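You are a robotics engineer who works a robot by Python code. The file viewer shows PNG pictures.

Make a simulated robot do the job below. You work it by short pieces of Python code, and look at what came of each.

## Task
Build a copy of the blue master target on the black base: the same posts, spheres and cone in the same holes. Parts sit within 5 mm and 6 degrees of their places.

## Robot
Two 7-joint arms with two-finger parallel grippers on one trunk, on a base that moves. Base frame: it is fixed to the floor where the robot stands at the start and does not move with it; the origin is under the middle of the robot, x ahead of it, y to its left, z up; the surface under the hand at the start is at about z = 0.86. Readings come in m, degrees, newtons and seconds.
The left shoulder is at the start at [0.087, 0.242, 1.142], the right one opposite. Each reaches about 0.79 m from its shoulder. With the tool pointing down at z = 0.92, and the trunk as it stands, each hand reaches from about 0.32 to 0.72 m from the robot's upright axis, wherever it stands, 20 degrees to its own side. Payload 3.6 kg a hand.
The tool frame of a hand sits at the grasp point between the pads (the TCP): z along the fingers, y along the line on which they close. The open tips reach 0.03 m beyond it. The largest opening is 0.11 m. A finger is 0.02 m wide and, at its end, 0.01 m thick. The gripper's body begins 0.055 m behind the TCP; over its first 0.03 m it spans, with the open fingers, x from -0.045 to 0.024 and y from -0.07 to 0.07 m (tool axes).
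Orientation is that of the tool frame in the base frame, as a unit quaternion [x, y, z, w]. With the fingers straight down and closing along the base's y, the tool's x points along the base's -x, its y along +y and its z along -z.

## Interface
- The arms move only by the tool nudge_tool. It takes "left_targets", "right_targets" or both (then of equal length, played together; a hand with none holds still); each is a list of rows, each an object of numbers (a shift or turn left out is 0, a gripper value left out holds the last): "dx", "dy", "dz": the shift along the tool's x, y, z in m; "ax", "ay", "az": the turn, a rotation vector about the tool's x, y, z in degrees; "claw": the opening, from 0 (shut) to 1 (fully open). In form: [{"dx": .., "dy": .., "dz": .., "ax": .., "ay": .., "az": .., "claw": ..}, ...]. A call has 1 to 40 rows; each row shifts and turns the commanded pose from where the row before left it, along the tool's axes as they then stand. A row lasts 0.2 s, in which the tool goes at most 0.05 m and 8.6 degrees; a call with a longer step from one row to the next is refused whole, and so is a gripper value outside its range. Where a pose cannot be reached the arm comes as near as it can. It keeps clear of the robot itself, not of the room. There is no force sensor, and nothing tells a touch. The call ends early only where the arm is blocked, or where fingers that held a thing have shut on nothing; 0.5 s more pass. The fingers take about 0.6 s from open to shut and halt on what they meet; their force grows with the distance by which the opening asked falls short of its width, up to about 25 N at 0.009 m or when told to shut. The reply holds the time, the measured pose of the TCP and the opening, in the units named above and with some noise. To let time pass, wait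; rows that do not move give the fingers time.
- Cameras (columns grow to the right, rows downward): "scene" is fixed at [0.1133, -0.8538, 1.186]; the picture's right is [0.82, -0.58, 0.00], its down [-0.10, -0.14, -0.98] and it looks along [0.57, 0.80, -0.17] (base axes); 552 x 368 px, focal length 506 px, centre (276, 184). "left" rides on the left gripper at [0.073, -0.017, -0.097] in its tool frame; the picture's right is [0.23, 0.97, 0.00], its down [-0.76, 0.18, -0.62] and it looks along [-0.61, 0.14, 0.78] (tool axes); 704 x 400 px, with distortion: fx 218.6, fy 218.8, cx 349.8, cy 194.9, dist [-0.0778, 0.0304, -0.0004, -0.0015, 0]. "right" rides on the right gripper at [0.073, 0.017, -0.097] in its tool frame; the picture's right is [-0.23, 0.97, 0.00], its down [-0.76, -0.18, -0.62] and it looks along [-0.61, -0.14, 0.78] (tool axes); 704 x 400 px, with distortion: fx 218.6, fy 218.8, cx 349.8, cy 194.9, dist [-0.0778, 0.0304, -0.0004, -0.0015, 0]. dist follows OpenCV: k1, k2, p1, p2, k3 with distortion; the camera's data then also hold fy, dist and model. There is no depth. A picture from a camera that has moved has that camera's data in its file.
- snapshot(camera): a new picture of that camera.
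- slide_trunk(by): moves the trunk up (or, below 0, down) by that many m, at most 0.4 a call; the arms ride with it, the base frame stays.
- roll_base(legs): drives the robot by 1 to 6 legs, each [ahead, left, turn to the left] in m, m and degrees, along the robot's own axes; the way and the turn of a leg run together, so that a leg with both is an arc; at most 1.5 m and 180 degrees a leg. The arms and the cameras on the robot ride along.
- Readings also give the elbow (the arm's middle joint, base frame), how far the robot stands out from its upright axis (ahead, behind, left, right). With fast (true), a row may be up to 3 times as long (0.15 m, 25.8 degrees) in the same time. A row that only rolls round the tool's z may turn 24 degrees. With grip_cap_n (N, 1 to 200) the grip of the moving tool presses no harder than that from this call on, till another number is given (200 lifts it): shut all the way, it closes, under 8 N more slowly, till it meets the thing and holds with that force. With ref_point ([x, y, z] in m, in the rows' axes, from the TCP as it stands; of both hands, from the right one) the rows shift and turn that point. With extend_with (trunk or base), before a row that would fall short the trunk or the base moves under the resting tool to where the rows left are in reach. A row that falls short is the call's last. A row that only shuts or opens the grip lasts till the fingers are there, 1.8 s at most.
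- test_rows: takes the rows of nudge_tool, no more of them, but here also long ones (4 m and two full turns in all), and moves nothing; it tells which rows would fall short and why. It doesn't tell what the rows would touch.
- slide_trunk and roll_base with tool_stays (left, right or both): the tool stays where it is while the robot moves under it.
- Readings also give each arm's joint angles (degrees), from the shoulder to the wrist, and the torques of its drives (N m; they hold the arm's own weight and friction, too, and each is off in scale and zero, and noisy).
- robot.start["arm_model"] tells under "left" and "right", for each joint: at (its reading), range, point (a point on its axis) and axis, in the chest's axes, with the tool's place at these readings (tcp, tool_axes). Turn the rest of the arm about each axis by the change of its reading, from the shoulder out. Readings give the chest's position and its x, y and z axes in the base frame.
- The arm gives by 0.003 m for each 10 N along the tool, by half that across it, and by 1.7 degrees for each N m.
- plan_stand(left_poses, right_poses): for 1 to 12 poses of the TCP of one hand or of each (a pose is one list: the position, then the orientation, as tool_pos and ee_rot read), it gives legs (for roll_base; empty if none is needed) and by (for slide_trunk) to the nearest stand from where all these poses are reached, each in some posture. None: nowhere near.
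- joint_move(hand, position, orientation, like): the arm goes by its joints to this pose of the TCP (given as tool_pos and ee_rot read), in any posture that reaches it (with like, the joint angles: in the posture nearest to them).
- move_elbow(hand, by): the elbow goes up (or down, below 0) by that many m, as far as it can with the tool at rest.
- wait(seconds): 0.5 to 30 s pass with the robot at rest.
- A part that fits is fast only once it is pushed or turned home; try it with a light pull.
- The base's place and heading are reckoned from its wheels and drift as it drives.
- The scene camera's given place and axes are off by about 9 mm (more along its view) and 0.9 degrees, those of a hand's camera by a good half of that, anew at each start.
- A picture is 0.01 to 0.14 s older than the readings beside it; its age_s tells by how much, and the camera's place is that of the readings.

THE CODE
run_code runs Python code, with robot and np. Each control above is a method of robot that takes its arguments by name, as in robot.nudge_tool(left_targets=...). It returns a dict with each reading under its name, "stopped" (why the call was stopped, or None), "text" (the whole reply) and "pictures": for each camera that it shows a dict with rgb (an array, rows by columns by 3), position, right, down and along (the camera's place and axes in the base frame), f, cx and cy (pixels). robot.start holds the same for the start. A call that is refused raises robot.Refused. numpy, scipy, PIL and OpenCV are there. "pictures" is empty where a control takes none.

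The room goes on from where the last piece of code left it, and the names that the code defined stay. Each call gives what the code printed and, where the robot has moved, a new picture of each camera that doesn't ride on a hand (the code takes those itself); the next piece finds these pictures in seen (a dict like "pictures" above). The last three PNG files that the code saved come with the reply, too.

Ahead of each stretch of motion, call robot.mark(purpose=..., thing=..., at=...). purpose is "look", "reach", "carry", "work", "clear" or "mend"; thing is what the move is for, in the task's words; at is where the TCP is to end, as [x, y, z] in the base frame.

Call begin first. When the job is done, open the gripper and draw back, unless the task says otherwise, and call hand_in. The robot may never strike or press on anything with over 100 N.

Request:
begin()

```text
The code runs in /workdir/runs/start0.
time: 0.0
left_tool_pos: [0.3921, 0.1257, 1.1222]
left_ee_rot: [-0.001, 1.0, -0.001, -0.001]
left_finger_gap: 0.1101
left_joint angles: [125.5, 36.3, -84.8, 116.0, -105.1, 121.9, -139.2]
left_joint torques: [9.44, -0.43, 4.99, -1.67, -0.2, 0.21, 0.12]
left_elbow: [0.3288, 0.4036, 1.2555]
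right_tool_pos: [0.3754, -0.1695, 1.1238]
right_ee_rot: [0.0, 1.0, 0.0, -0.001]
right_finger_gap: 0.1099
right_joint angles: [121.7, 44.7, -78.5, 122.0, -109.8, 129.9, -144.8]
right_joint torques: [16.3, -1.19, 4.26, -3.39, 0.0, 0.0, 0.06]
right_elbow: [0.3094, -0.4414, 1.2342]
trunk travel left (down, up): [-0.259, 0.504]
robot x, y, heading: [-0.0008, -0.0003, 0.1]
stands out: [0.451, 0.279, 0.466, 0.508]
chest position: [0.0679, -0.0011, 1.1451]
chest axes: [[0.9823, 0.0, -0.1875], [0.0, 1.0, 0.0], [0.1875, 0.0, 0.9823]]
at 0 s; pictures: scene
```

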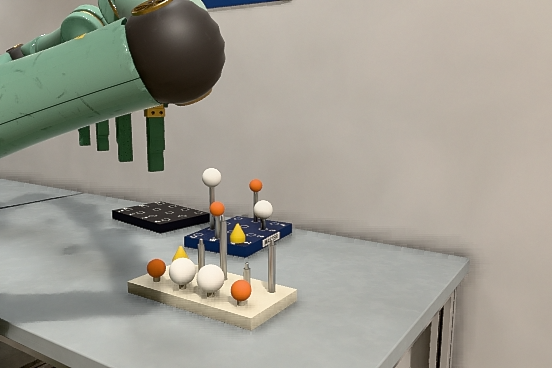

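```python
from PIL import Image
import cv2
print(robot.start.keys())
print(robot.start['arm_model'])
def save(p,name,scale=1,crop=None):
    im=Image.fromarray(np.asarray(p['rgb']).astype(np.uint8))
    if crop: im=im.crop(crop)
    if scale!=1: im=im.resize((int(im.width*scale),int(im.height*scale)),Image.LANCZOS)
    im.save(name)
P0={}
for c in ['scene','left','right']:
    r=robot.snapshot(camera=c)
    P0[c]=r['pictures'][c]
    print({k:v for k,v in P0[c].items() if k!='rgb'})
save(P0['scene'],'scene.png',5,(100,150,320,340))
save(P0['left'],'left.png',2)
save(P0['right'],'right.png',2)
```

```text
dict_keys(['stopped', 'text', 'time', 'left_tool_pos', 'left_ee_rot', 'left_finger_gap', 'left_joint angles', 'left_joint torques', 'left_elbow', 'right_tool_pos', 'right_ee_rot', 'right_finger_gap', 'right_joint angles', 'right_joint torques', 'right_elbow', 'trunk travel left (down, up)', 'robot x, y, heading', 'stands out', 'chest position', 'chest axes', 'pictures', 'arm_model'])
{'left': {'at': [125.51, 36.34, -84.84, 116.02, -105.08, 121.9, -139.23], 'range': [[-66.0, 170.0], [-23.0, 147.0], [-147.0, 147.0], [2.0, 144.0], [-164.0, 164.0], [-164.0, 164.0], [-172.0, 172.0]], 'point': [[0.0193, 0.1737, 0.0002], [0.0193, 0.2417, 0.0002], [0.0807, 0.2972, 0.044], [0.2363, 0.4032, 0.1584], [0.2679, 0.3181, 0.1916], [0.2869, 0.126, 0.2246], [0.2972, 0.1259, 0.1706]], 'axis': [[0.0, -1.0, 0.0], [-0.5813, 0.0, 0.8137], [-0.6555, -0.5925, -0.4683], [0.6223, -0.0725, -0.7794], [-0.097, 0.9809, -0.1687], [0.4607, 0.6579, 0.5957], [-0.1868, 0.0016, 0.9824]], 'slides': [False, False, False, False, False, False, False], 'tcp': [0.3224, 0.1257, 0.0379], 'tool_axes': [[-0.9824, -0.0024, -0.1868], [-0.002, 1.0, -0.002], [0.1868, -0.0016, -0.9824]]}, 'right': {'at': [121.68, 44.68,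 -78.54, 122.05, -109.75, 129.91, -144.82], 'range': [[-66.0, 170.0], [-23.0, 147.0], [-147.0, 147.0], [2.0, 144.0], [-164.0, 164.0], [-164.0, 164.0], [-172.0, 172.0]], 'point': [[0.0193, -0.1737, 0.0002], [0.0193, -0.2417, 0.0002], [0.0759, -0.3075, 0.0352], [0.2221, -0.4407, 0.1323], [0.2526, -0.3585, 0.173], [0.2697, -0.1698, 0.2223], [0.2799, -0.1697, 0.1683]], 'axis': [[0.0, -1.0, 0.0], [0.5257, 0.0, -0.8507], [0.6049, -0.7031, 0.3738], [-0.634, -0.1412, 0.7603], [0.0874, 0.9638, 0.2519], [-0.397, 0.7077, -0.5845], [0.1868, 0.0003, -0.9824]], 'slides': [False, False, False, False, False, False, False], 'tcp': [0.3052, -0.1697, 0.0357], 'tool_axes': [[-0.9824, -0.0005, -0.1868], [-0.0005, 1.0, 0.0002], [0.1868, 0.0003, -0.9824]]}}
{'position': array([ 0.1133, -0.8538,  1.186 ]), 'right': array([ 0.8157, -0.5785,  0.    ]), 'down': array([-0.1   , -0.141 , -0.9849]), 'along': array([ 0.5698,  0.8034, -0.1729]), 'f': 505.5, 'cx': 276.0, 'cy': 184.0, 'age_s': 0.051}
{'position': array([0.3198, 0.1084, 1.2189]), 'right': array([-0.2293,  0.9734, -0.0023]), 'down': array([0.762 , 0.181 , 0.6217]), 'along': array([ 0.6055,  0.1408, -0.7832]), 'f': 218.6, 'cx': 349.8, 'cy': 194.9, 'fy': 218.8, 'dist': array([-0.0778,  0.0304, -0.0004, -0.0015,  0.    ]), 'model': 'radial', 'age_s': 0.029}
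{'position': array([ 0.3027, -0.1526,  1.2199]), 'right': array([ 0.2259,  0.9742, -0.0012]), 'down': array([ 0.7626, -0.176 ,  0.6224]), 'along': array([ 0.6061, -0.1415, -0.7826]), 'f': 218.6, 'cx': 349.8, 'cy': 194.9, 'fy': 218.8, 'dist': array([-0.0778,  0.0304, -0.0004, -0.0015,  0.    ]), 'model': 'radial', 'age_s': 0.02}
at 0 s; pictures: scene.png, left.png, right.png
```

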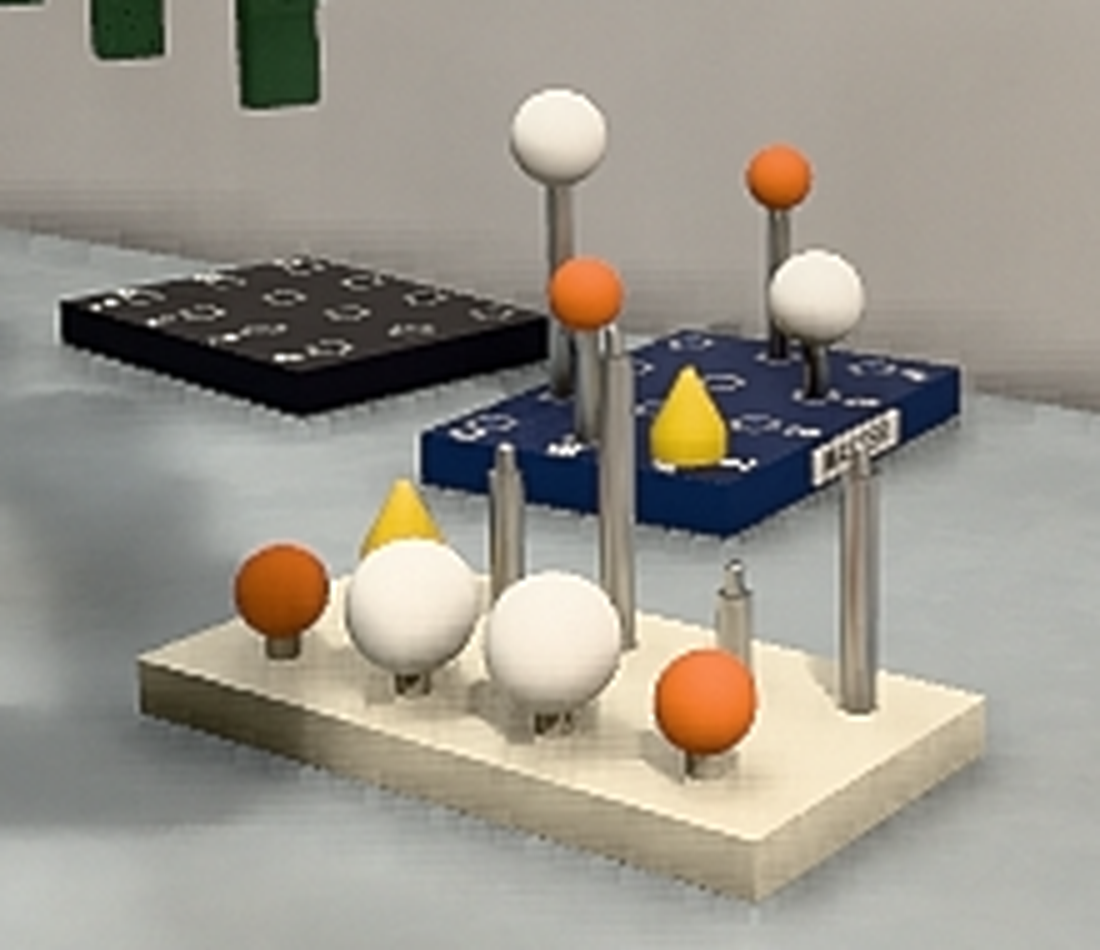

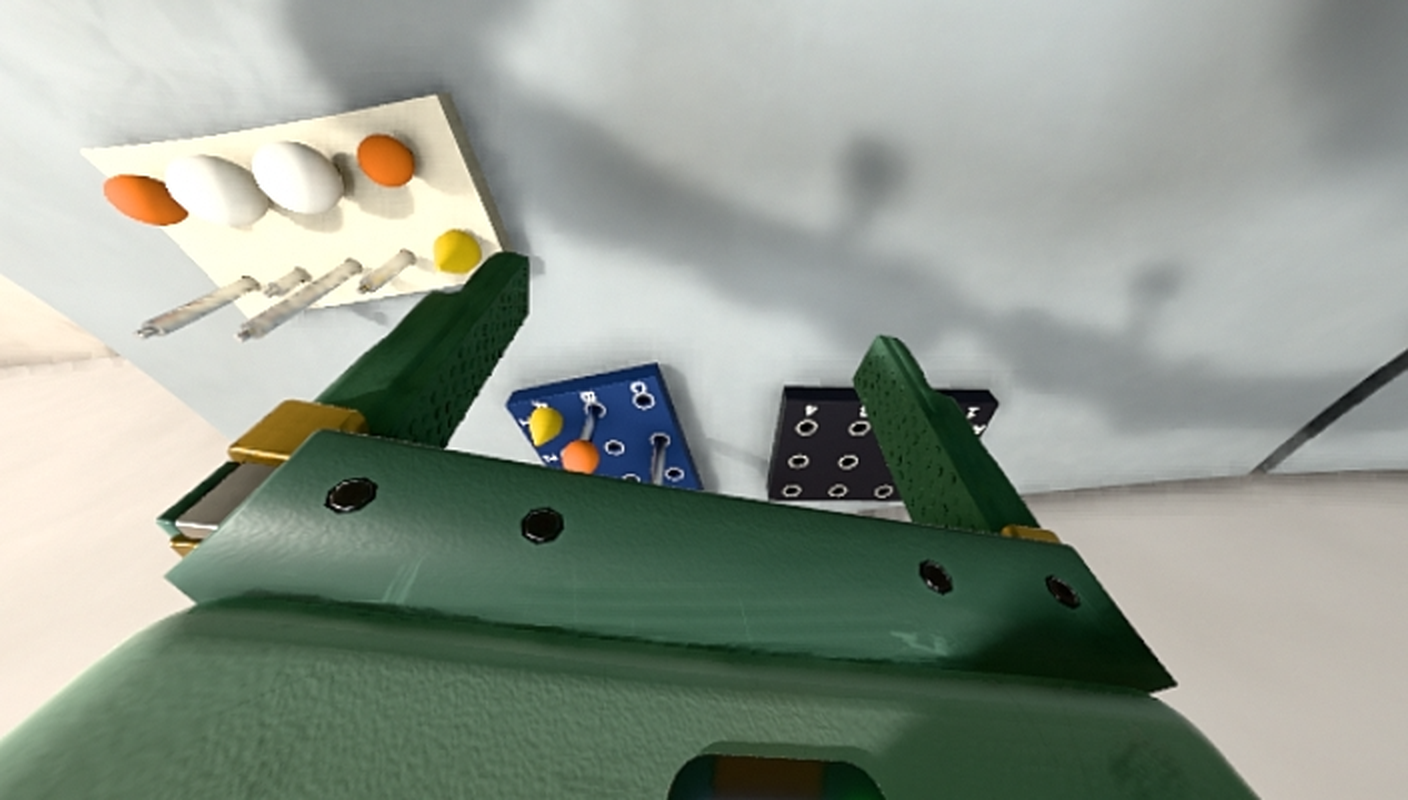

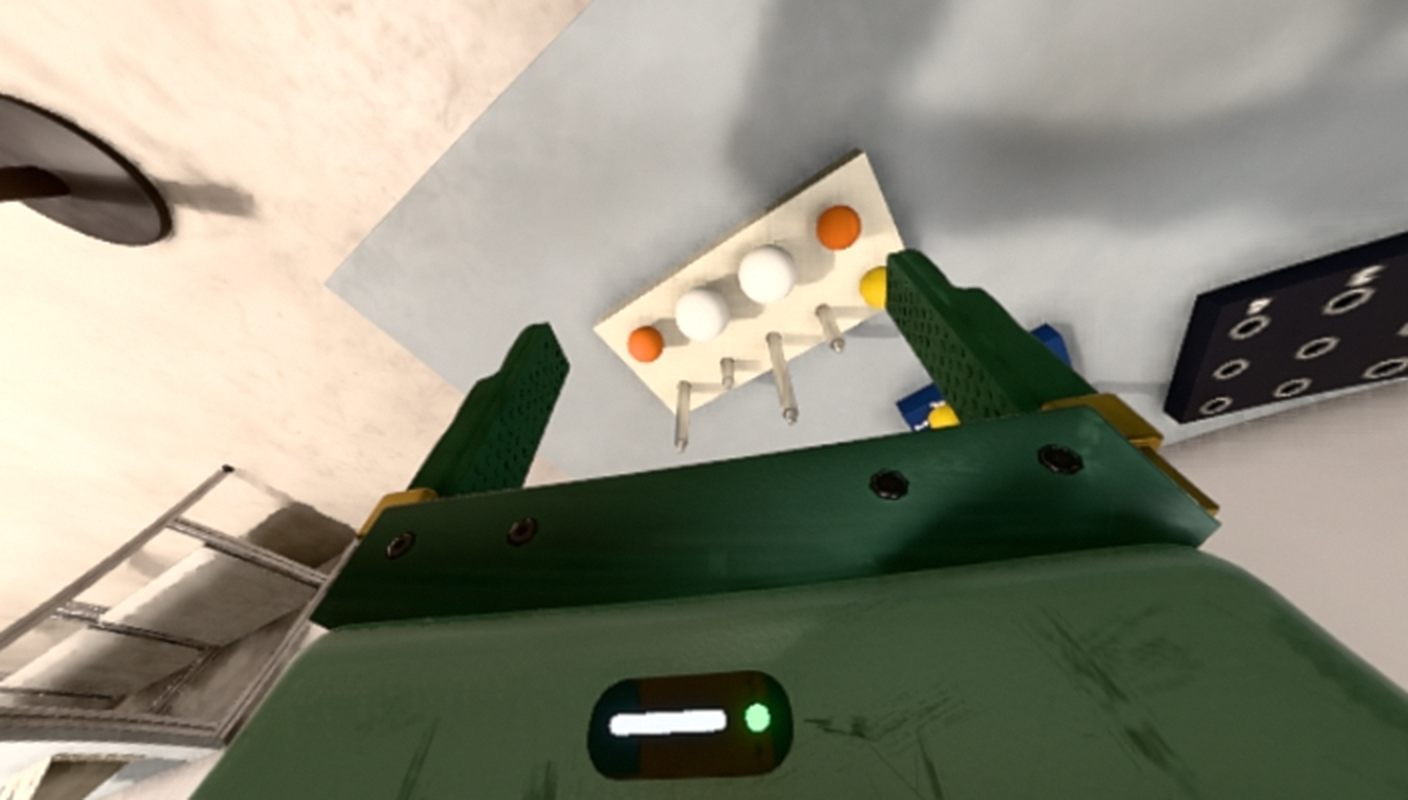

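```python
from scipy.spatial.transform import Rotation as Rot
from scipy.optimize import least_squares
np.set_printoptions(precision=4,suppress=True,linewidth=150)
def snap(c,n=6):
    ps=[robot.snapshot(camera=c) for i in range(n)]
    pp=[p['pictures'][c] for p in ps]
    q=dict(pp[0]); q['rgb']=np.mean([p['rgb'].astype(float) for p in pp],0)
    for k in ['position','right','down','along']: q[k]=np.mean([p[k] for p in pp],0)
    if c!='scene':
        try:
            q['tp']=np.mean([p[c+'_tool_pos'] for p in ps],0)
            q['tR']=Rot.from_quat([p[c+'_ee_rot'] for p in ps]).mean().as_matrix()
        except Exception as e: print('nopose',e, ps[0].keys())
    q['cam']=c
    return q
def camR(p):
    M=np.array([p['right'],p['down'],p['along']]).T
    U,_,Vt=np.linalg.svd(M); return U@Vt
def KD(p):
    return np.array([[p['f'],0,p['cx']],[0,p.get('fy',p['f']),p['cy']],[0,0,1.]]), np.array(p.get('dist',np.zeros(5)),float)
def proj(p,X):
    X=np.asarray(X,float); sh=X.shape[:-1]
    Y=(X.reshape(-1,3)-p['position'])@camR(p)
    K,D=KD(p)
    x=Y[:,0]/Y[:,2]; y=Y[:,1]/Y[:,2]; r2=x*x+y*y
    rad=1+D[0]*r2+D[1]*r2*r2+D[4]*r2**3
    xd=x*rad+2*D[2]*x*y+D[3]*(r2+2*x*x); yd=y*rad+D[2]*(r2+2*y*y)+2*D[3]*x*y
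    return np.stack([K[0,0]*xd+K[0,2],K[1,1]*yd+K[1,2]],-1).reshape(sh+(2,))
def ray(p,uv):
    K,D=KD(p)
    xy=cv2.undistortPointsIter(np.array(uv,float).reshape(1,1,2),K,D,None,None,(3,100,1e-9)).ravel()
    d=camR(p)@np.array([xy[0],xy[1],1]); return d/np.linalg.norm(d)
def onz(p,uv,z):
    d=ray(p,uv); return p['position']+d*(z-p['position'][2])/d[2]
def tri(obs):
    A=np.zeros((3,3));b=np.zeros(3)
    for p,uv in obs:
        d=ray(p,uv);M=np.eye(3)-np.outer(d,d);A+=M;b+=M@p['position']
    X=np.linalg.solve(A,b)
    return X,[np.round(proj(p,X)-uv,1) for p,uv in obs]
def ortho(p,xr,yr,z,res=0.0005):
    xs=np.arange(xr[1],xr[0],-res); ys=np.arange(yr[1],yr[0],-res)
    X=np.stack(np.broadcast_arrays(xs[:,None],ys[None,:],z),-1)
    uv=proj(p,X).astype(np.float32)
    return cv2.remap(np.asarray(p['rgb'],np.float32),uv[...,0],uv[...,1],cv2.INTER_CUBIC).clip(0,255).astype(np.uint8)
S0=snap('scene');L0=snap('left');R0=snap('right')
sc=lambda u,v:(100+u/5-.4,150+v/5-.4)
h=lambda u,v:(u/2-.25,v/2-.25)
for n,a,b,c in [('o1',(282,591),(386,160),(838,227)),('w1',(412,605),(297,177),(767,273)),('w2',(553,641),(216,190),(702,313)),('o2',(706,701),(146,199),(645,344)),
 ('p1',(505,445),(362,288),(839,348)),('p2',(610,325),(241,336),(792,417)),('p3',(735,562),(268,292),(727,384)),('p4',(862,445),(140,333),(680,448)),('c1',(138,660),(438,95),(862,152)),('c2',(757,843),(80,150),(594,327))]:
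    print(n,*tri([(S0,sc(*a)),(L0,h(*b)),(R0,h(*c))]))
print('black',tri([(S0,sc(298,374)),(L0,h(785,398)),(R0,h(1212,295))]))
print('blue',tri([(S0,sc(420,434)),(L0,h(657,375))]))
save(S0,'scene.png',7,(100,160,300,270))
save(L0,'left.png',5,(240,160,520,270))
save(R0,'right.png',6,(280,60,480,240))
```

```text
nopose 'left_tool_pos' dict_keys(['stopped', 'text', 'taken', 'pictures'])
nopose 'right_tool_pos' dict_keys(['stopped', 'text', 'taken', 'pictures'])
o1 [ 0.4194 -0.0809  0.9053] [array([ 1.7, -1.8]), array([ 1.9, -0.1]), array([-1.5, -2. ])]
w1 [ 0.4405 -0.1364  0.9126] [array([ 1.6, -2.1]), array([ 2.6, -0.4]), array([-1.6, -1.4])]
w2 [ 0.4621 -0.191   0.9128] [array([ 1.6, -2.4]), array([ 3.4, -0.3]), array([-1.6, -1.4])]
o2 [ 0.4839 -0.2452  0.9058] [array([ 1.5, -2.4]), array([ 3.7, -0.3]), array([-1.4, -1.2])]
p1 [ 0.497  -0.0917  0.9446] [array([ 1.3, -1.3]), array([ 0.7, -0.4]), array([-0.4, -1.5])]
p2 [ 0.514  -0.1367  0.9942] [array([ 1.3, -1.8]), array([ 1.7, -2. ]), array([-0.3, -0.5])]
p3 [ 0.5322 -0.1827  0.9201] [array([ 0.9, -1.1]), array([ 0.8, -0.7]), array([-0.2, -0.5])]
p4 [ 0.5509 -0.2285  0.9685] [array([ 0.9, -1.9]), array([ 2.5, -1. ]), array([-0.7, -0.7])]
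c1 [ 0.3785 -0.0549  0.8809] [array([ 1.8, -1.2]), array([1.2, 0.3]), array([-0.8, -2.4])]
c2 [ 0.4715 -0.2917  0.8815] [array([ 1.4, -2.3]), array([ 4.6, -0. ]), array([-1.5, -0.7])]
black (array([0.5617, 0.2502, 0.8858]), [array([ 1.3, -0.1]), array([-0. , -2.3]), array([2.8, 0.8])])
blue (array([0.5646, 0.1247, 0.8867]), [array([ 1. , -0.8]), array([ 0.5, -1.4])])
at 0 s; pictures: scene.png, left.png, right.png
```

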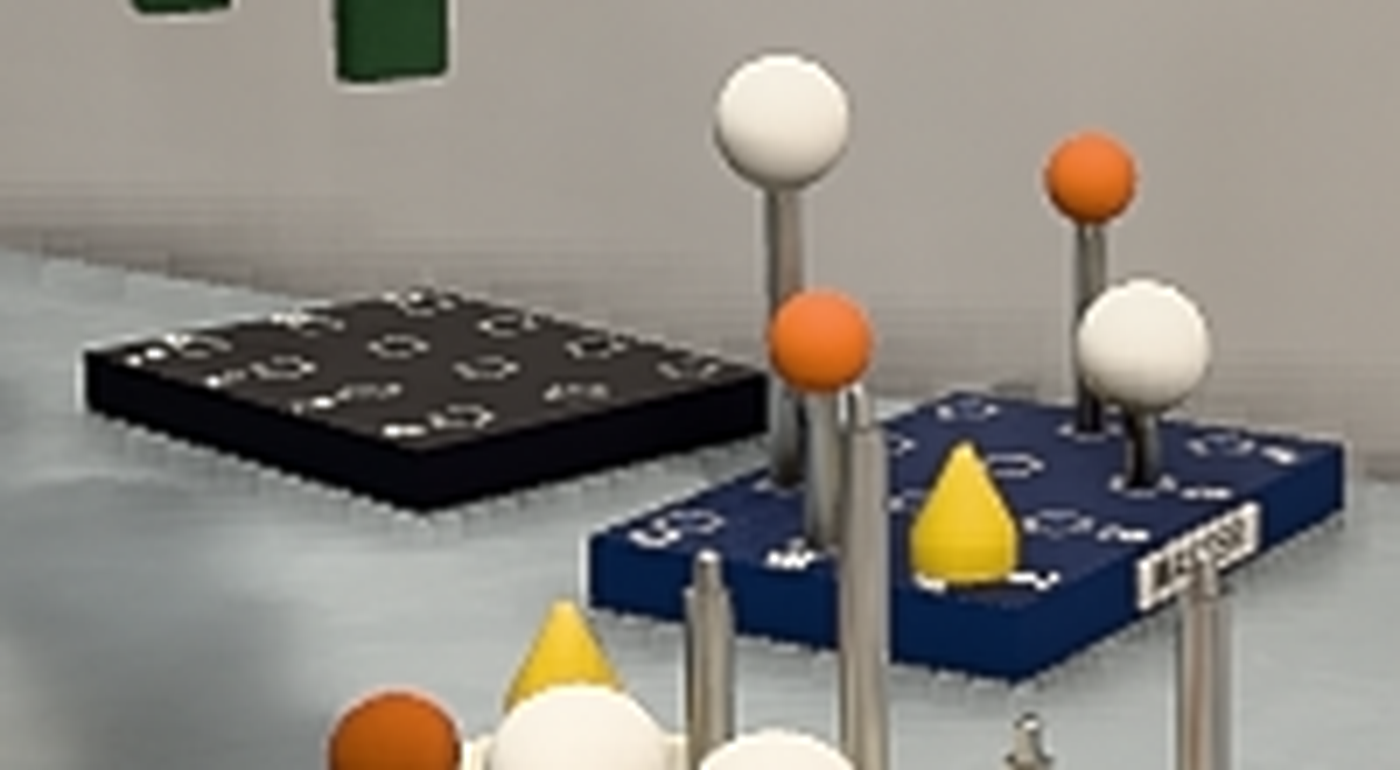

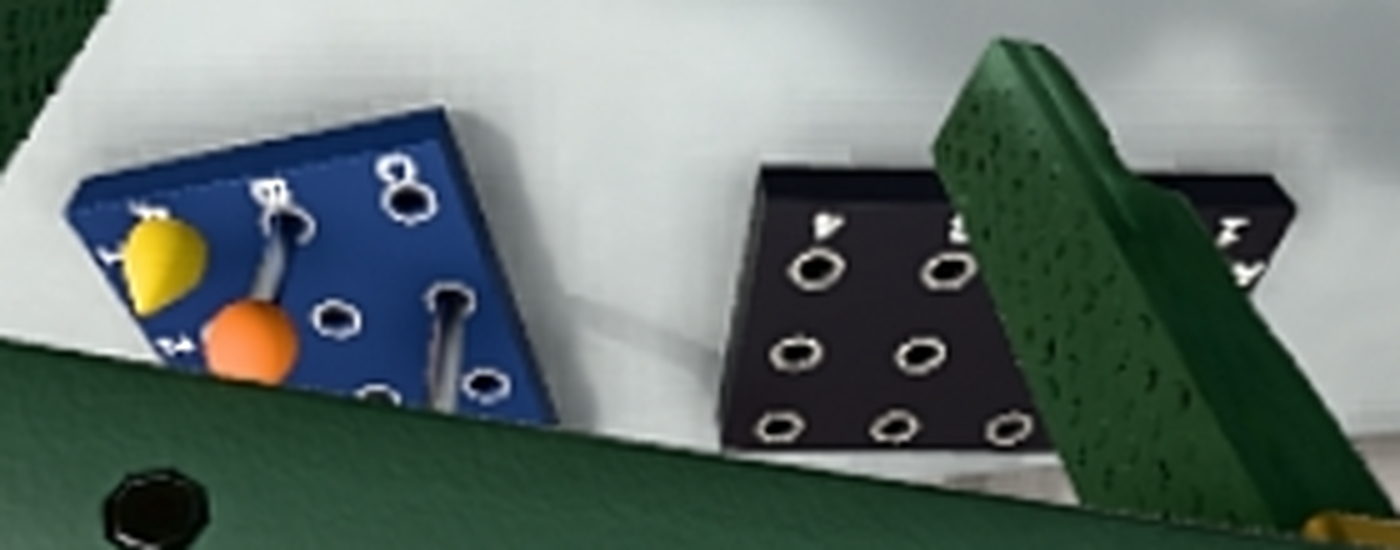

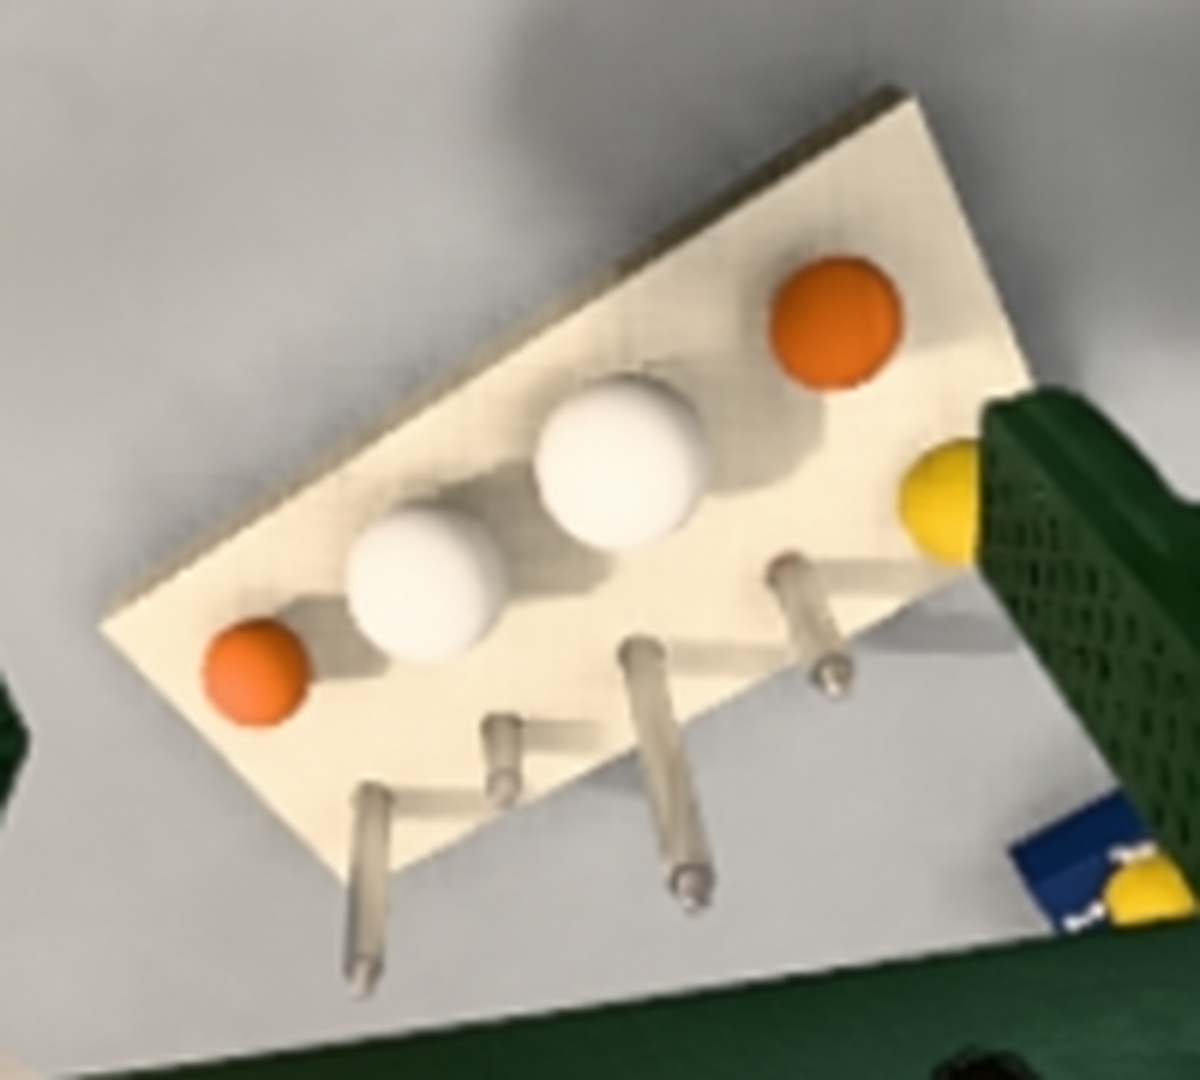

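```python
s7=lambda u,v:(100+(u+.5)/7-.5,160+(v+.5)/7-.5)
l5=lambda u,v:(240+(u+.5)/5-.5,160+(v+.5)/5-.5)
r6=lambda u,v:(280+(u+.5)/6-.5,60+(v+.5)/6-.5)
for n,o in dict(A4=[(S0,s7(463,414)),(L0,l5(817,268)),(R0,h(1249,326))],B4=[(S0,s7(578,390)),(L0,l5(797,353)),(R0,h(1230,369))],C4=[(S0,s7(690,367)),(L0,l5(779,427)),(R0,h(1214,405))],
  B3=[(S0,s7(487,368)),(L0,l5(921,355)),(R0,h(1316,348))],C3=[(S0,s7(596,346)),(L0,l5(895,428)),(R0,h(1291,387))],A3=[(S0,s7(372,390)),(L0,l5(950,271)),(R0,h(1348,300))],
  mC1=[(S0,s7(690,522)),(L0,l5(410,202))],mB1=[(S0,s7(824,543)),(L0,l5(288,224))],mC2=[(S0,s7(788,482)),(L0,l5(450,299))],morange=[(S0,s7(820,341)),(L0,l5(251,345))],mtip=[(S0,s7(966,440)),(L0,l5(144,315))]).items():
    print(n,*tri(o))
for n,b,t,r in [('B1',(824,543),(820,341),51.5),('C2',(788,482),(782,121),67),('A3',(1141,483),(1144,345),66),('B4',(1089,429),(1091,178),46),('A1',(964,566),(966,440),54)]:
    B=onz(S0,s7(*b),0.8845); d=ray(S0,s7(*t)); k=np.linalg.norm((B-S0['position'])[:2])/np.linalg.norm(d[:2]); T=S0['position']+k*d
    print(n,B,T,T[2]-B[2],'dia',2*r/7/505.5*k)
a=ortho(L0,(0.35,0.85),(-0.35,0.5),0.885,0.0007)
b=ortho(S0,(0.35,0.85),(-0.35,0.5),0.885,0.0007)
Image.fromarray(np.vstack([a,b])).save('o.png')
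print(robot.snapshot(camera='left')['text'])
```

```text
A4 [0.5942 0.2856 0.8899] [array([ 1.5, -0.9]), array([ 0.2, -0.6]), array([ 0.7, -1.7])]
B4 [0.6435 0.2958 0.8904] [array([ 1.8, -1.2]), array([ 0.1, -0.7]), array([ 0.9, -2. ])]
C4 [0.6932 0.3061 0.8904] [array([ 1.7, -1.2]), array([-0. , -0.8]), array([ 1. , -1.7])]
B3 [0.6331 0.3517 0.8896] [array([ 1.8, -1.3]), array([ 0.2, -0.7]), array([ 0.9, -2.2])]
C3 [0.6816 0.361  0.8902] [array([ 1.8, -1.4]), array([ 0.2, -0.9]), array([ 0.9, -1.9])]
A3 [0.5836 0.3417 0.8892] [array([ 1.6, -1. ]), array([ 0.3, -0.6]), array([ 0.8, -2.1])]
mC1 [0.596  0.1172 0.8888] [array([ 1.1, -1. ]), array([ 0.6, -1.6])]
mB1 [0.6183 0.0715 0.8892] [array([ 1.1, -1.1]), array([ 0.6, -1.6])]
mC2 [0.6437 0.1416 0.8894] [array([ 1.1, -1.2]), array([ 0.6, -1.6])]
morange [0.6182 0.0708 0.9534] [array([ 1.2, -1.5]), array([ 0.8, -2.2])]
mtip [0.6417 0.026  0.9279] [array([ 1. , -1.3]), array([ 0.7, -1.7])]
B1 [0.62   0.0796 0.8845] [0.62   0.0796 0.9483] 0.06375148869123826 dia 0.031679048457753864
C2 [0.6455 0.1503 0.8845] [0.6461 0.15   1.0046] 0.12005565159175047 dia 0.04358092775448925
A3 [0.7393 0.0822 0.8845] [0.7403 0.0816 0.9309] 0.046356735426868245 dia 0.04307172469571711
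B4 [0.7649 0.1528 0.8845] [0.766  0.1521 0.9733] 0.0887571272056058 dia 0.03166374412529162
A1 [0.6422 0.0331 0.8845] [0.6432 0.0325 0.9235] 0.039037817372521655 dia 0.03251887429478369
taken
at 0 s; pictures: o.png
```

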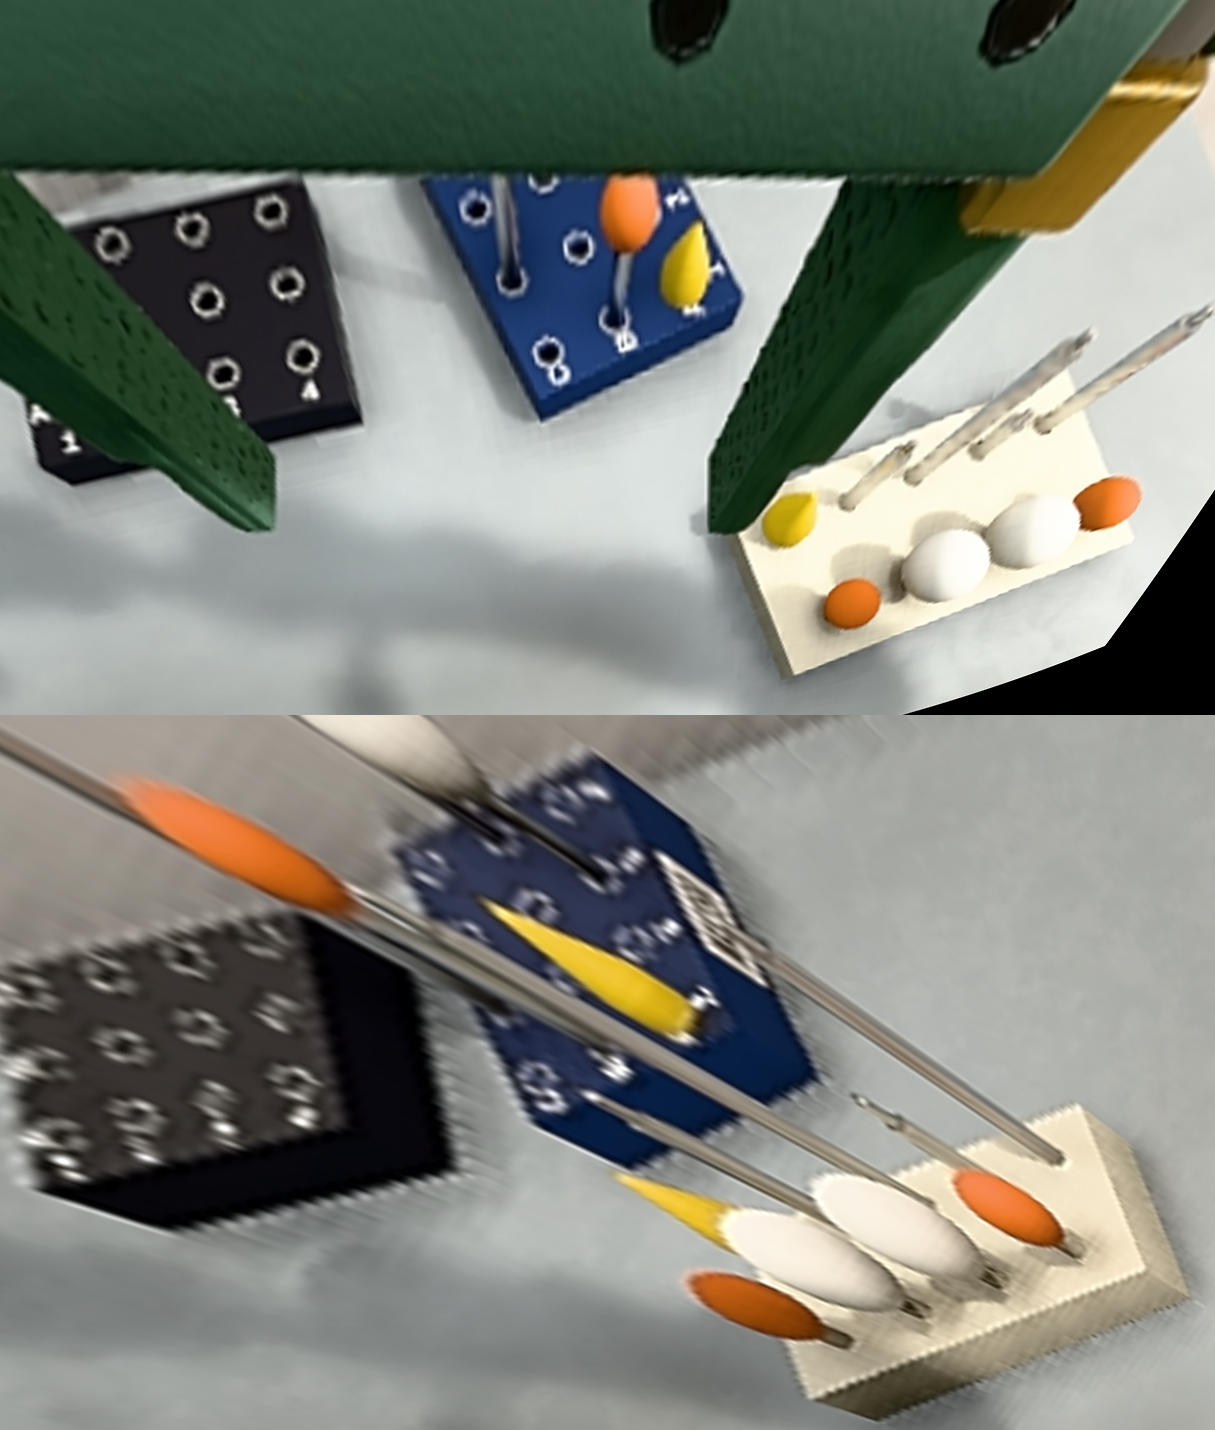

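```python
for uv in [(0,319),(45,343),(88,367),(468,259),(385,367)]: print(uv,onz(S0,uv,0.86))
print(onz(R0,h(327,286),0.862),onz(R0,h(588,2),0.862))
def Rdown(yaw): return Rot.from_euler('z',yaw,degrees=True).as_matrix()@np.diag([-1.,1,-1])
def pose(p,yaw): return [float(x) for x in p]+[float(x) for x in Rot.from_matrix(Rdown(yaw)).as_quat()]
pts=[(0.551,-0.2285,0.95),(0.551,-0.2285,1.05),(0.484,-0.245,0.92),(0.419,-0.081,0.92),(0.532,-0.183,0.92),(0.671,0.417,0.98),(0.671,0.417,1.08),(0.612,0.463,0.93),(0.562,0.454,0.92),(0.584,0.342,0.92),(0.6435,0.296,0.95)]
for yaw in [0,-25,-45,-68]:
    r=robot.plan_stand(left_poses=[pose(p,yaw) for p in pts]); print(yaw,r['text'])
save(S0,'scene.png',2.5)
ps=[robot.snapshot(camera='left')['pictures']['left'] for i in range(6)]
for p in ps: print(repr(p['position'].tolist()),p['along'],p['right'])
print(np.std([p['rgb'].astype(float) for p in ps],0).mean())
```

```text
(0, 319) [ 0.1864 -0.0449  0.86  ]
(45, 343) [ 0.2251 -0.1626  0.86  ]
(88, 367) [ 0.2551 -0.2581  0.86  ]
(468, 259) [ 0.997  -0.2787  0.86  ]
(385, 367) [ 0.5501 -0.4674  0.86  ]
[ 0.3853 -0.521   0.862 ] [ 0.26   -0.2152  0.862 ]
0 legs: [[0.075, -0.075, 0.0], [0.0, 0.0, -30.0]]
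by: 0.1
-25 legs: [[0.075, -0.075, 0.0], [0.0, 0.0, -30.0]]
by: 0.1
-45 legs: [[0.075, -0.075, 0.0], [0.0, 0.0, -30.0]]
by: 0.1
-68 legs: [[0.075, -0.075, 0.0], [0.0, 0.0, -30.0]]
by: 0.1
[0.3198, 0.1084, 1.2189] [ 0.6055  0.1408 -0.7832] [-0.2293  0.9734 -0.0023]
[0.3198, 0.1084, 1.2189] [ 0.6055  0.1408 -0.7832] [-0.2293  0.9734 -0.0023]
[0.3198, 0.1084, 1.2189] [ 0.6055  0.1408 -0.7832] [-0.2293  0.9734 -0.0023]
[0.3198, 0.1084, 1.2189] [ 0.6055  0.1408 -0.7832] [-0.2293  0.9734 -0.0023]
[0.3198, 0.1084, 1.2189] [ 0.6055  0.1408 -0.7832] [-0.2293  0.9734 -0.0023]
[0.3198, 0.1084, 1.2189] [ 0.6055  0.1408 -0.7832] [-0.2293  0.9734 -0.0023]
6.9484218900131856
at 0 s; pictures: scene, scene.png
```

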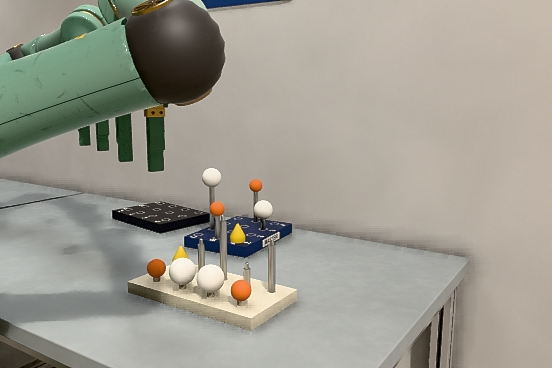

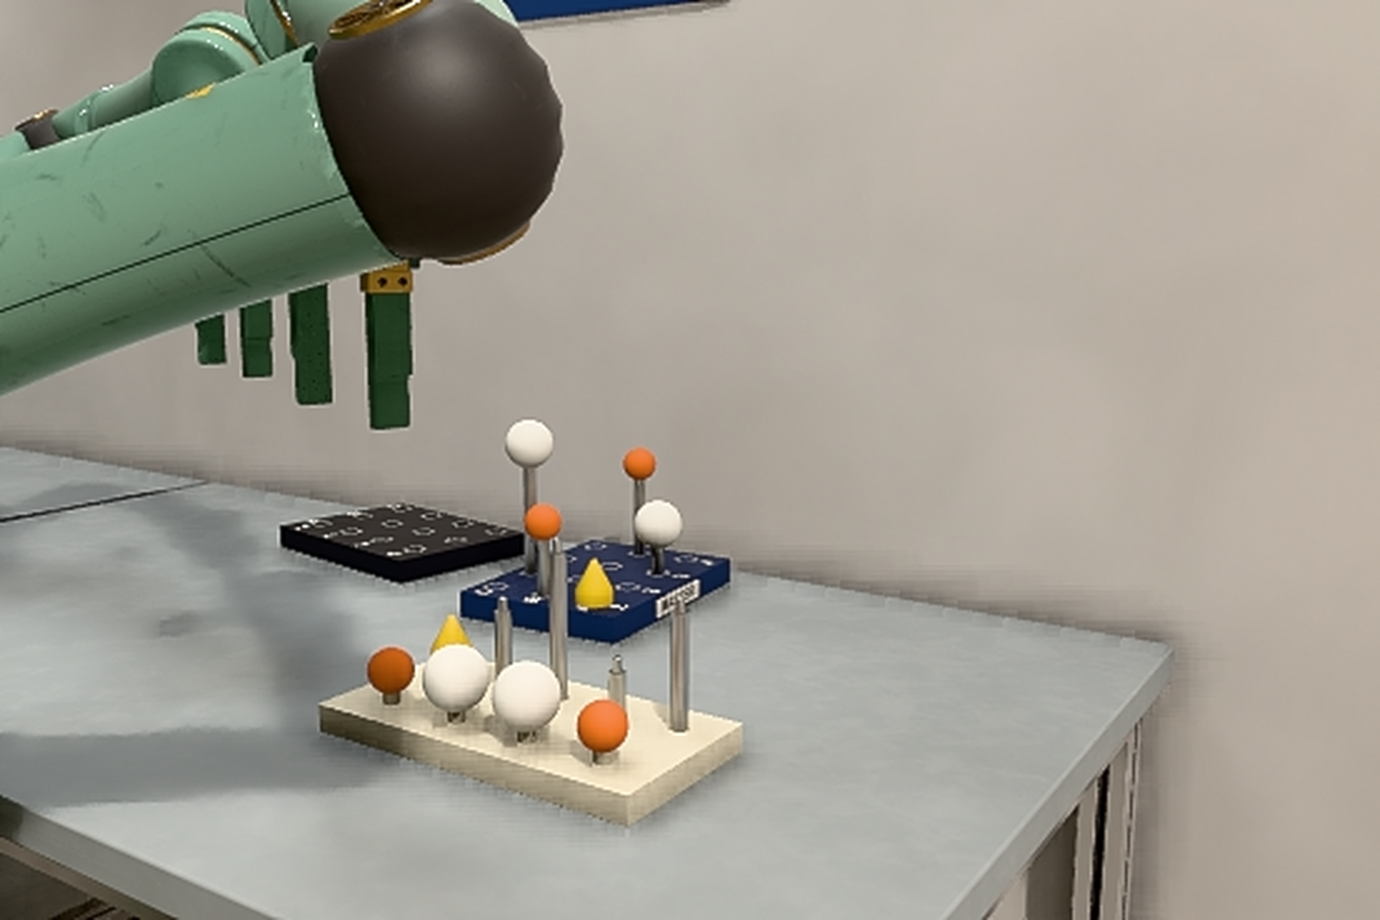

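```python
AM=robot.start['arm_model']
def fk(q,hand='left',full=False):
    m=AM[hand]; R=np.eye(3); t=np.zeros(3); P=[]
    for i in range(7):
        a=np.array(m['axis'][i]); a=a/np.linalg.norm(a); p=np.array(m['point'][i])
        P.append(R@p+t)
        Ri=Rot.from_rotvec(a*np.radians(q[i]-m['at'][i])).as_matrix()
        t=R@(p-Ri@p)+t; R=R@Ri
    out=(R@np.array(m['tcp'])+t, R@np.array(m['tool_axes']).T)
    return out+(np.array(P),) if full else out
cp0=np.array(robot.start['chest position']); cR0=np.array(robot.start['chest axes']).T
def ik(p,R,q0,stand=(0,0,0),hand='left'):
    Rb=Rot.from_euler('z',stand[2],degrees=True).as_matrix(); cp=Rb@cp0+np.array([stand[0],stand[1],0]); cR=Rb@cR0
    pc=cR.T@(np.array(p)-cp); Rc=cR.T@R
    rg=np.array(AM[hand]['range'])
    def f(q):
        a,b=fk(q,hand); return np.r_[(a-pc)*1000,Rot.from_matrix(b.T@Rc).as_rotvec()*200,(q-q0)*0.003]
    s=least_squares(f,np.clip(q0,rg[:,0]+1,rg[:,1]-1),bounds=(rg[:,0],rg[:,1]))
    return s.x,np.linalg.norm(s.fun[:6]),cR@fk(s.x,hand,True)[2][3]+cp
q0=np.array(AM['left']['at'])
for st in [(0,0,-25),(0.02,-0.05,-20),(0.075,-0.075,-30)]:
    print(st)
    for p in pts:
        q,e,el=ik(p,Rdown(-25),q0,st); print(p,q.round(0),round(e,1),el.round(2))
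for p in [(0.671,0.417,0.98),(0.551,-0.2285,0.95),(0.75,0.4,0.95),(0.85,0.4,0.95),(1.0,0.4,0.95)]:
    try: print(p,robot.plan_stand(left_poses=[pose(p,-25)])['text'])
    except Exception as e: print(p,e)
```

```text
(0, 0, -25)
(0.551, -0.2285, 0.95) [ 105.    5.  -98.   58. -115.  103. -159.] 0.0 [0.46 0.05 1.16]
(0.551, -0.2285, 1.05) [ 115.    3.  -98.   54. -112.  114. -167.] 0.0 [0.45 0.04 1.22]
(0.484, -0.245, 0.92) [ 101.    4.  -97.   70. -118.  100. -145.] 0.0 [0.46 0.04 1.14]
(0.419, -0.081, 0.92) [ 101.   33.  -96.  119. -125.  102. -126.] 0.0 [0.49 0.2  1.14]
(0.532, -0.183, 0.92) [ 102.   15.  -98.   77. -118.  100. -150.] 0.0 [0.48 0.1  1.14]
(0.671, 0.417, 0.98) [  -6.  127.  -24.   97.  -90.   46. -172.] 95.6 [0.36 0.38 1.3 ]
(0.671, 0.417, 1.08) [ 160.   78. -147.   89. -130.   97. -172.] 158.3 [0.36 0.43 1.2 ]
(0.612, 0.463, 0.93) [  -3.  126.  -39.  102.  -90.   34. -172.] 84.4 [0.35 0.39 1.3 ]
(0.562, 0.454, 0.92) [   2.  128.  -46.  109.  -90.   31. -172.] 69.7 [0.33 0.39 1.31]
(0.584, 0.342, 0.92) [  -4.  124.  -25.  110.  -90.   48. -172.] 43.0 [0.35 0.39 1.3 ]
(0.6435, 0.296, 0.95) [ 145.   76. -147.  100. -119.   86. -172.] 66.7 [0.38 0.42 1.19]
(0.02, -0.05, -20)
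(0.551, -0.2285, 0.95) [ 105.    8.  -97.   70. -116.  103. -155.] 0.0 [0.48 0.05 1.16]
(0.551, -0.2285, 1.05) [ 116.    7.  -96.   67. -111.  113. -162.] 0.0 [0.47 0.05 1.22]
(0.484, -0.245, 0.92) [ 102.    6.  -97.   81. -119.  100. -141.] 0.0 [0.48 0.04 1.14]
(0.419, -0.081, 0.92) [ 101.   35.  -96.  125. -126.  102. -126.] 0.0 [0.49 0.2  1.14]
(0.532, -0.183, 0.92) [ 102.   17.  -98.   86. -119.  100. -147.] 0.0 [0.49 0.1  1.14]
(0.671, 0.417, 0.98) [ 144.   79. -147.   89. -128.   80. -172.] 134.7 [0.36 0.41 1.18]
(0.671, 0.417, 1.08) [ 158.   76. -147.   89. -129.   92. -172.] 164.3 [0.35 0.4  1.2 ]
(0.612, 0.463, 0.93) [  -9.  128.  -36.  100.  -90.   29. -172.] 93.0 [0.35 0.36 1.3 ]
(0.562, 0.454, 0.92) [  -4.  130.  -43.  107.  -90.   26. -172.] 78.5 [0.33 0.36 1.31]
(0.584, 0.342, 0.92) [  -8.  127.  -24.  110.  -90.   43. -172.] 52.0 [0.35 0.36 1.3 ]
(0.6435, 0.296, 0.95) [ 144.   74. -147.  100. -119.   83. -172.] 75.7 [0.37 0.39 1.19]
(0.075, -0.075, -30)
(0.551, -0.2285, 0.95) [ 105.   30.  -96.  102. -120.  104. -136.] 0.0 [0.58 0.06 1.16]
(0.551, -0.2285, 1.05) [ 117.   29.  -93.   99. -113.  114. -142.] 0.0 [0.57 0.06 1.22]
(0.484, -0.245, 0.92) [ 100.   24.  -95.  108. -124.  103. -122.] 0.0 [0.58 0.03 1.14]
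(0.419, -0.081, 0.92) [  81.   47.  -78.  144. -142.  124. -123.] 9.7 [0.57 0.16 1.07]
(0.532, -0.183, 0.92) [ 101.   37.  -97.  113. -123.  101. -130.] 0.0 [0.58 0.1  1.14]
(0.671, 0.417, 0.98) [  11.  133.  -59.  107.  -90.   29. -172.] 101.8 [0.4  0.29 1.34]
(0.671, 0.417, 1.08) [  19.  143.  -57.  110.  -90.   36. -172.] 129.7 [0.36 0.28 1.38]
(0.612, 0.463, 0.93) [   9.  131.  -72.  107.  -90.   14. -172.] 91.6 [0.41 0.3  1.33]
(0.562, 0.454, 0.92) [   9.  133.  -78.  113.  -90.    9. -172.] 78.3 [0.4  0.3  1.34]
(0.584, 0.342, 0.92) [  14.  133.  -63.  121.  -90.   28. -172.] 51.7 [0.39 0.3  1.34]
(0.6435, 0.296, 0.95) [  14.  130.  -47.  116.  -90.   43. -172.] 56.5 [0.41 0.3  1.33]
(0.671, 0.417, 0.98) legs: [[0.0, 0.15, 0.0], [0.0, 0.0, -60.0]]
by: 0.1
(0.551, -0.2285, 0.95) legs: [[0.075, -0.225, 0.0]]
by: 0.0
(0.75, 0.4, 0.95) legs: [[0.0, 0.15, 0.0], [0.0, 0.0, -60.0]]
by: 0.1
(0.85, 0.4, 0.95) legs: None
by: None
(1.0, 0.4, 0.95) legs: None
by: None
at 0 s; pictures: scene
```

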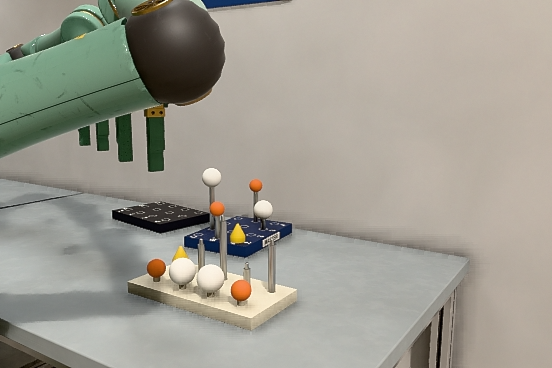

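```python
for p in pts:
    qq=q0.copy(); qq[6]=-90
    q,e,el=ik(p,Rdown(75),qq,(0.03,-0.02,-28)); print(p,q.round(0),round(e,1),el.round(2))
CN_t=np.array([0.073,-0.017,-0.097])
def snap(c,n=16):
    pp=[robot.snapshot(camera=c)['pictures'][c] for i in range(n)]
    q=dict(pp[-1]); q['rgb']=np.mean([p['rgb'].astype(np.float32) for p in pp],0)
    for k in ['position','right','down','along']: q[k]=np.mean([p[k] for p in pp],0)
    q['cam']=c; q['spread']=np.ptp([p['position'] for p in pp],axis=0)
    return q
import time
t=time.time(); L0=snap('left',24); print(time.time()-t, L0['spread'])
S0=snap('scene');R0=snap('right')
tR=Rot.from_quat(robot.start['left_ee_rot']).as_matrix(); tp=np.array(robot.start['left_tool_pos'])
print(tR.T@(L0['position']-tp)); print((tR.T@camR(L0)).T)
print(robot.start['left_ee_rot'],robot.start['left_tool_pos'],robot.start['left_joint angles'])
def zoom(p,box,s,pts=None,lines=None,gam=1.0,name=None):
    x0,y0,x1,y1=[int(v) for v in box]
    M=np.array([[1/s,0,x0+.5/s-.5],[0,1/s,y0+.5/s-.5]])
    im=cv2.warpAffine(np.asarray(p['rgb'],np.float32),M,(int((x1-x0)*s),int((y1-y0)*s)),flags=cv2.INTER_CUBIC|cv2.WARP_INVERSE_MAP)
    im=(255*(im.clip(0,255)/255)**gam).astype(np.uint8).copy()
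    T=lambda uv:((np.asarray(uv)-[x0,y0]+.5)*s-.5)
    if lines is not None:
        for l in lines: cv2.polylines(im,[(T(l)*16).astype(np.int32)],False,(255,0,255),1,cv2.LINE_AA,4)
    if pts is not None:
        for uv in pts: cv2.circle(im,tuple((T(uv)*16).astype(int).tolist()),40,(255,0,0),-1,cv2.LINE_AA,4)
    if name: Image.fromarray(im).save(name)
    return im
ls=[]
for sg in (-1,1):
    ls.append(proj(L0,tp+np.array([[.01,sg*.055,-.04],[.01,sg*.055,.03],[-.01,sg*.055,.03],[-.01,sg*.055,-.04]])@tR.T))
    ls.append(proj(L0,tp+np.array([[.01,sg*.055,.03],[.01,sg*.065,.03]])@tR.T))
a=zoom(L0,(170,110,280,230),7,lines=ls,gam=.7); b=zoom(L0,(410,150,520,270),7,lines=ls,gam=.7)
Image.fromarray(np.hstack([a,b])).save('f.png')
```

```text
(0.551, -0.2285, 0.95) [ 102.   16.  -92.   78. -123.  108.  -50.] 0.0 [0.52 0.06 1.15]
(0.551, -0.2285, 1.05) [ 113.   15.  -91.   74. -118.  117.  -57.] 0.0 [0.51 0.06 1.21]
(0.484, -0.245, 0.92) [  97.   13.  -90.   86. -128.  107.  -38.] 0.0 [0.51 0.04 1.12]
(0.419, -0.081, 0.92) [  92.   40.  -87.  130. -134.  113.  -24.] 0.0 [0.53 0.19 1.1 ]
(0.532, -0.183, 0.92) [  97.   25.  -91.   92. -127.  106.  -44.] 0.0 [0.53 0.11 1.12]
(0.671, 0.417, 0.98) [ 112.   92.  -95.   70. -132.  118. -138.] 0.0 [0.38 0.42 1.14]
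(0.671, 0.417, 1.08) [ 135.   87. -100.   64. -159.  148. -161.] 0.0 [0.4  0.41 1.16]
(0.612, 0.463, 0.93) [ 105.  104.  -97.   79. -124.  105. -136.] 0.0 [0.32 0.45 1.13]
(0.562, 0.454, 0.92) [ 103.  113.  -97.   92. -123.  103. -130.] 0.0 [0.27 0.46 1.13]
(0.584, 0.342, 0.92) [ 106.  105. -100.  105. -125.  104. -110.] 0.0 [0.32 0.45 1.13]
(0.6435, 0.296, 0.95) [ 110.   92.  -99.   95. -126.  110. -109.] 0.0 [0.38 0.42 1.14]
7.307196617126465 [0. 0. 0.]
[ 0.0725 -0.0173 -0.0965]
[[ 0.2274  0.9738  0.0008]
 [-0.7612  0.1782 -0.6236]
 [-0.6074  0.1412  0.7817]]
[-0.001, 1.0, -0.001, -0.001] [0.3921, 0.1257, 1.1222] [125.5, 36.3, -84.8, 116.0, -105.1, 121.9, -139.2]
at 0 s; pictures: f.png
```

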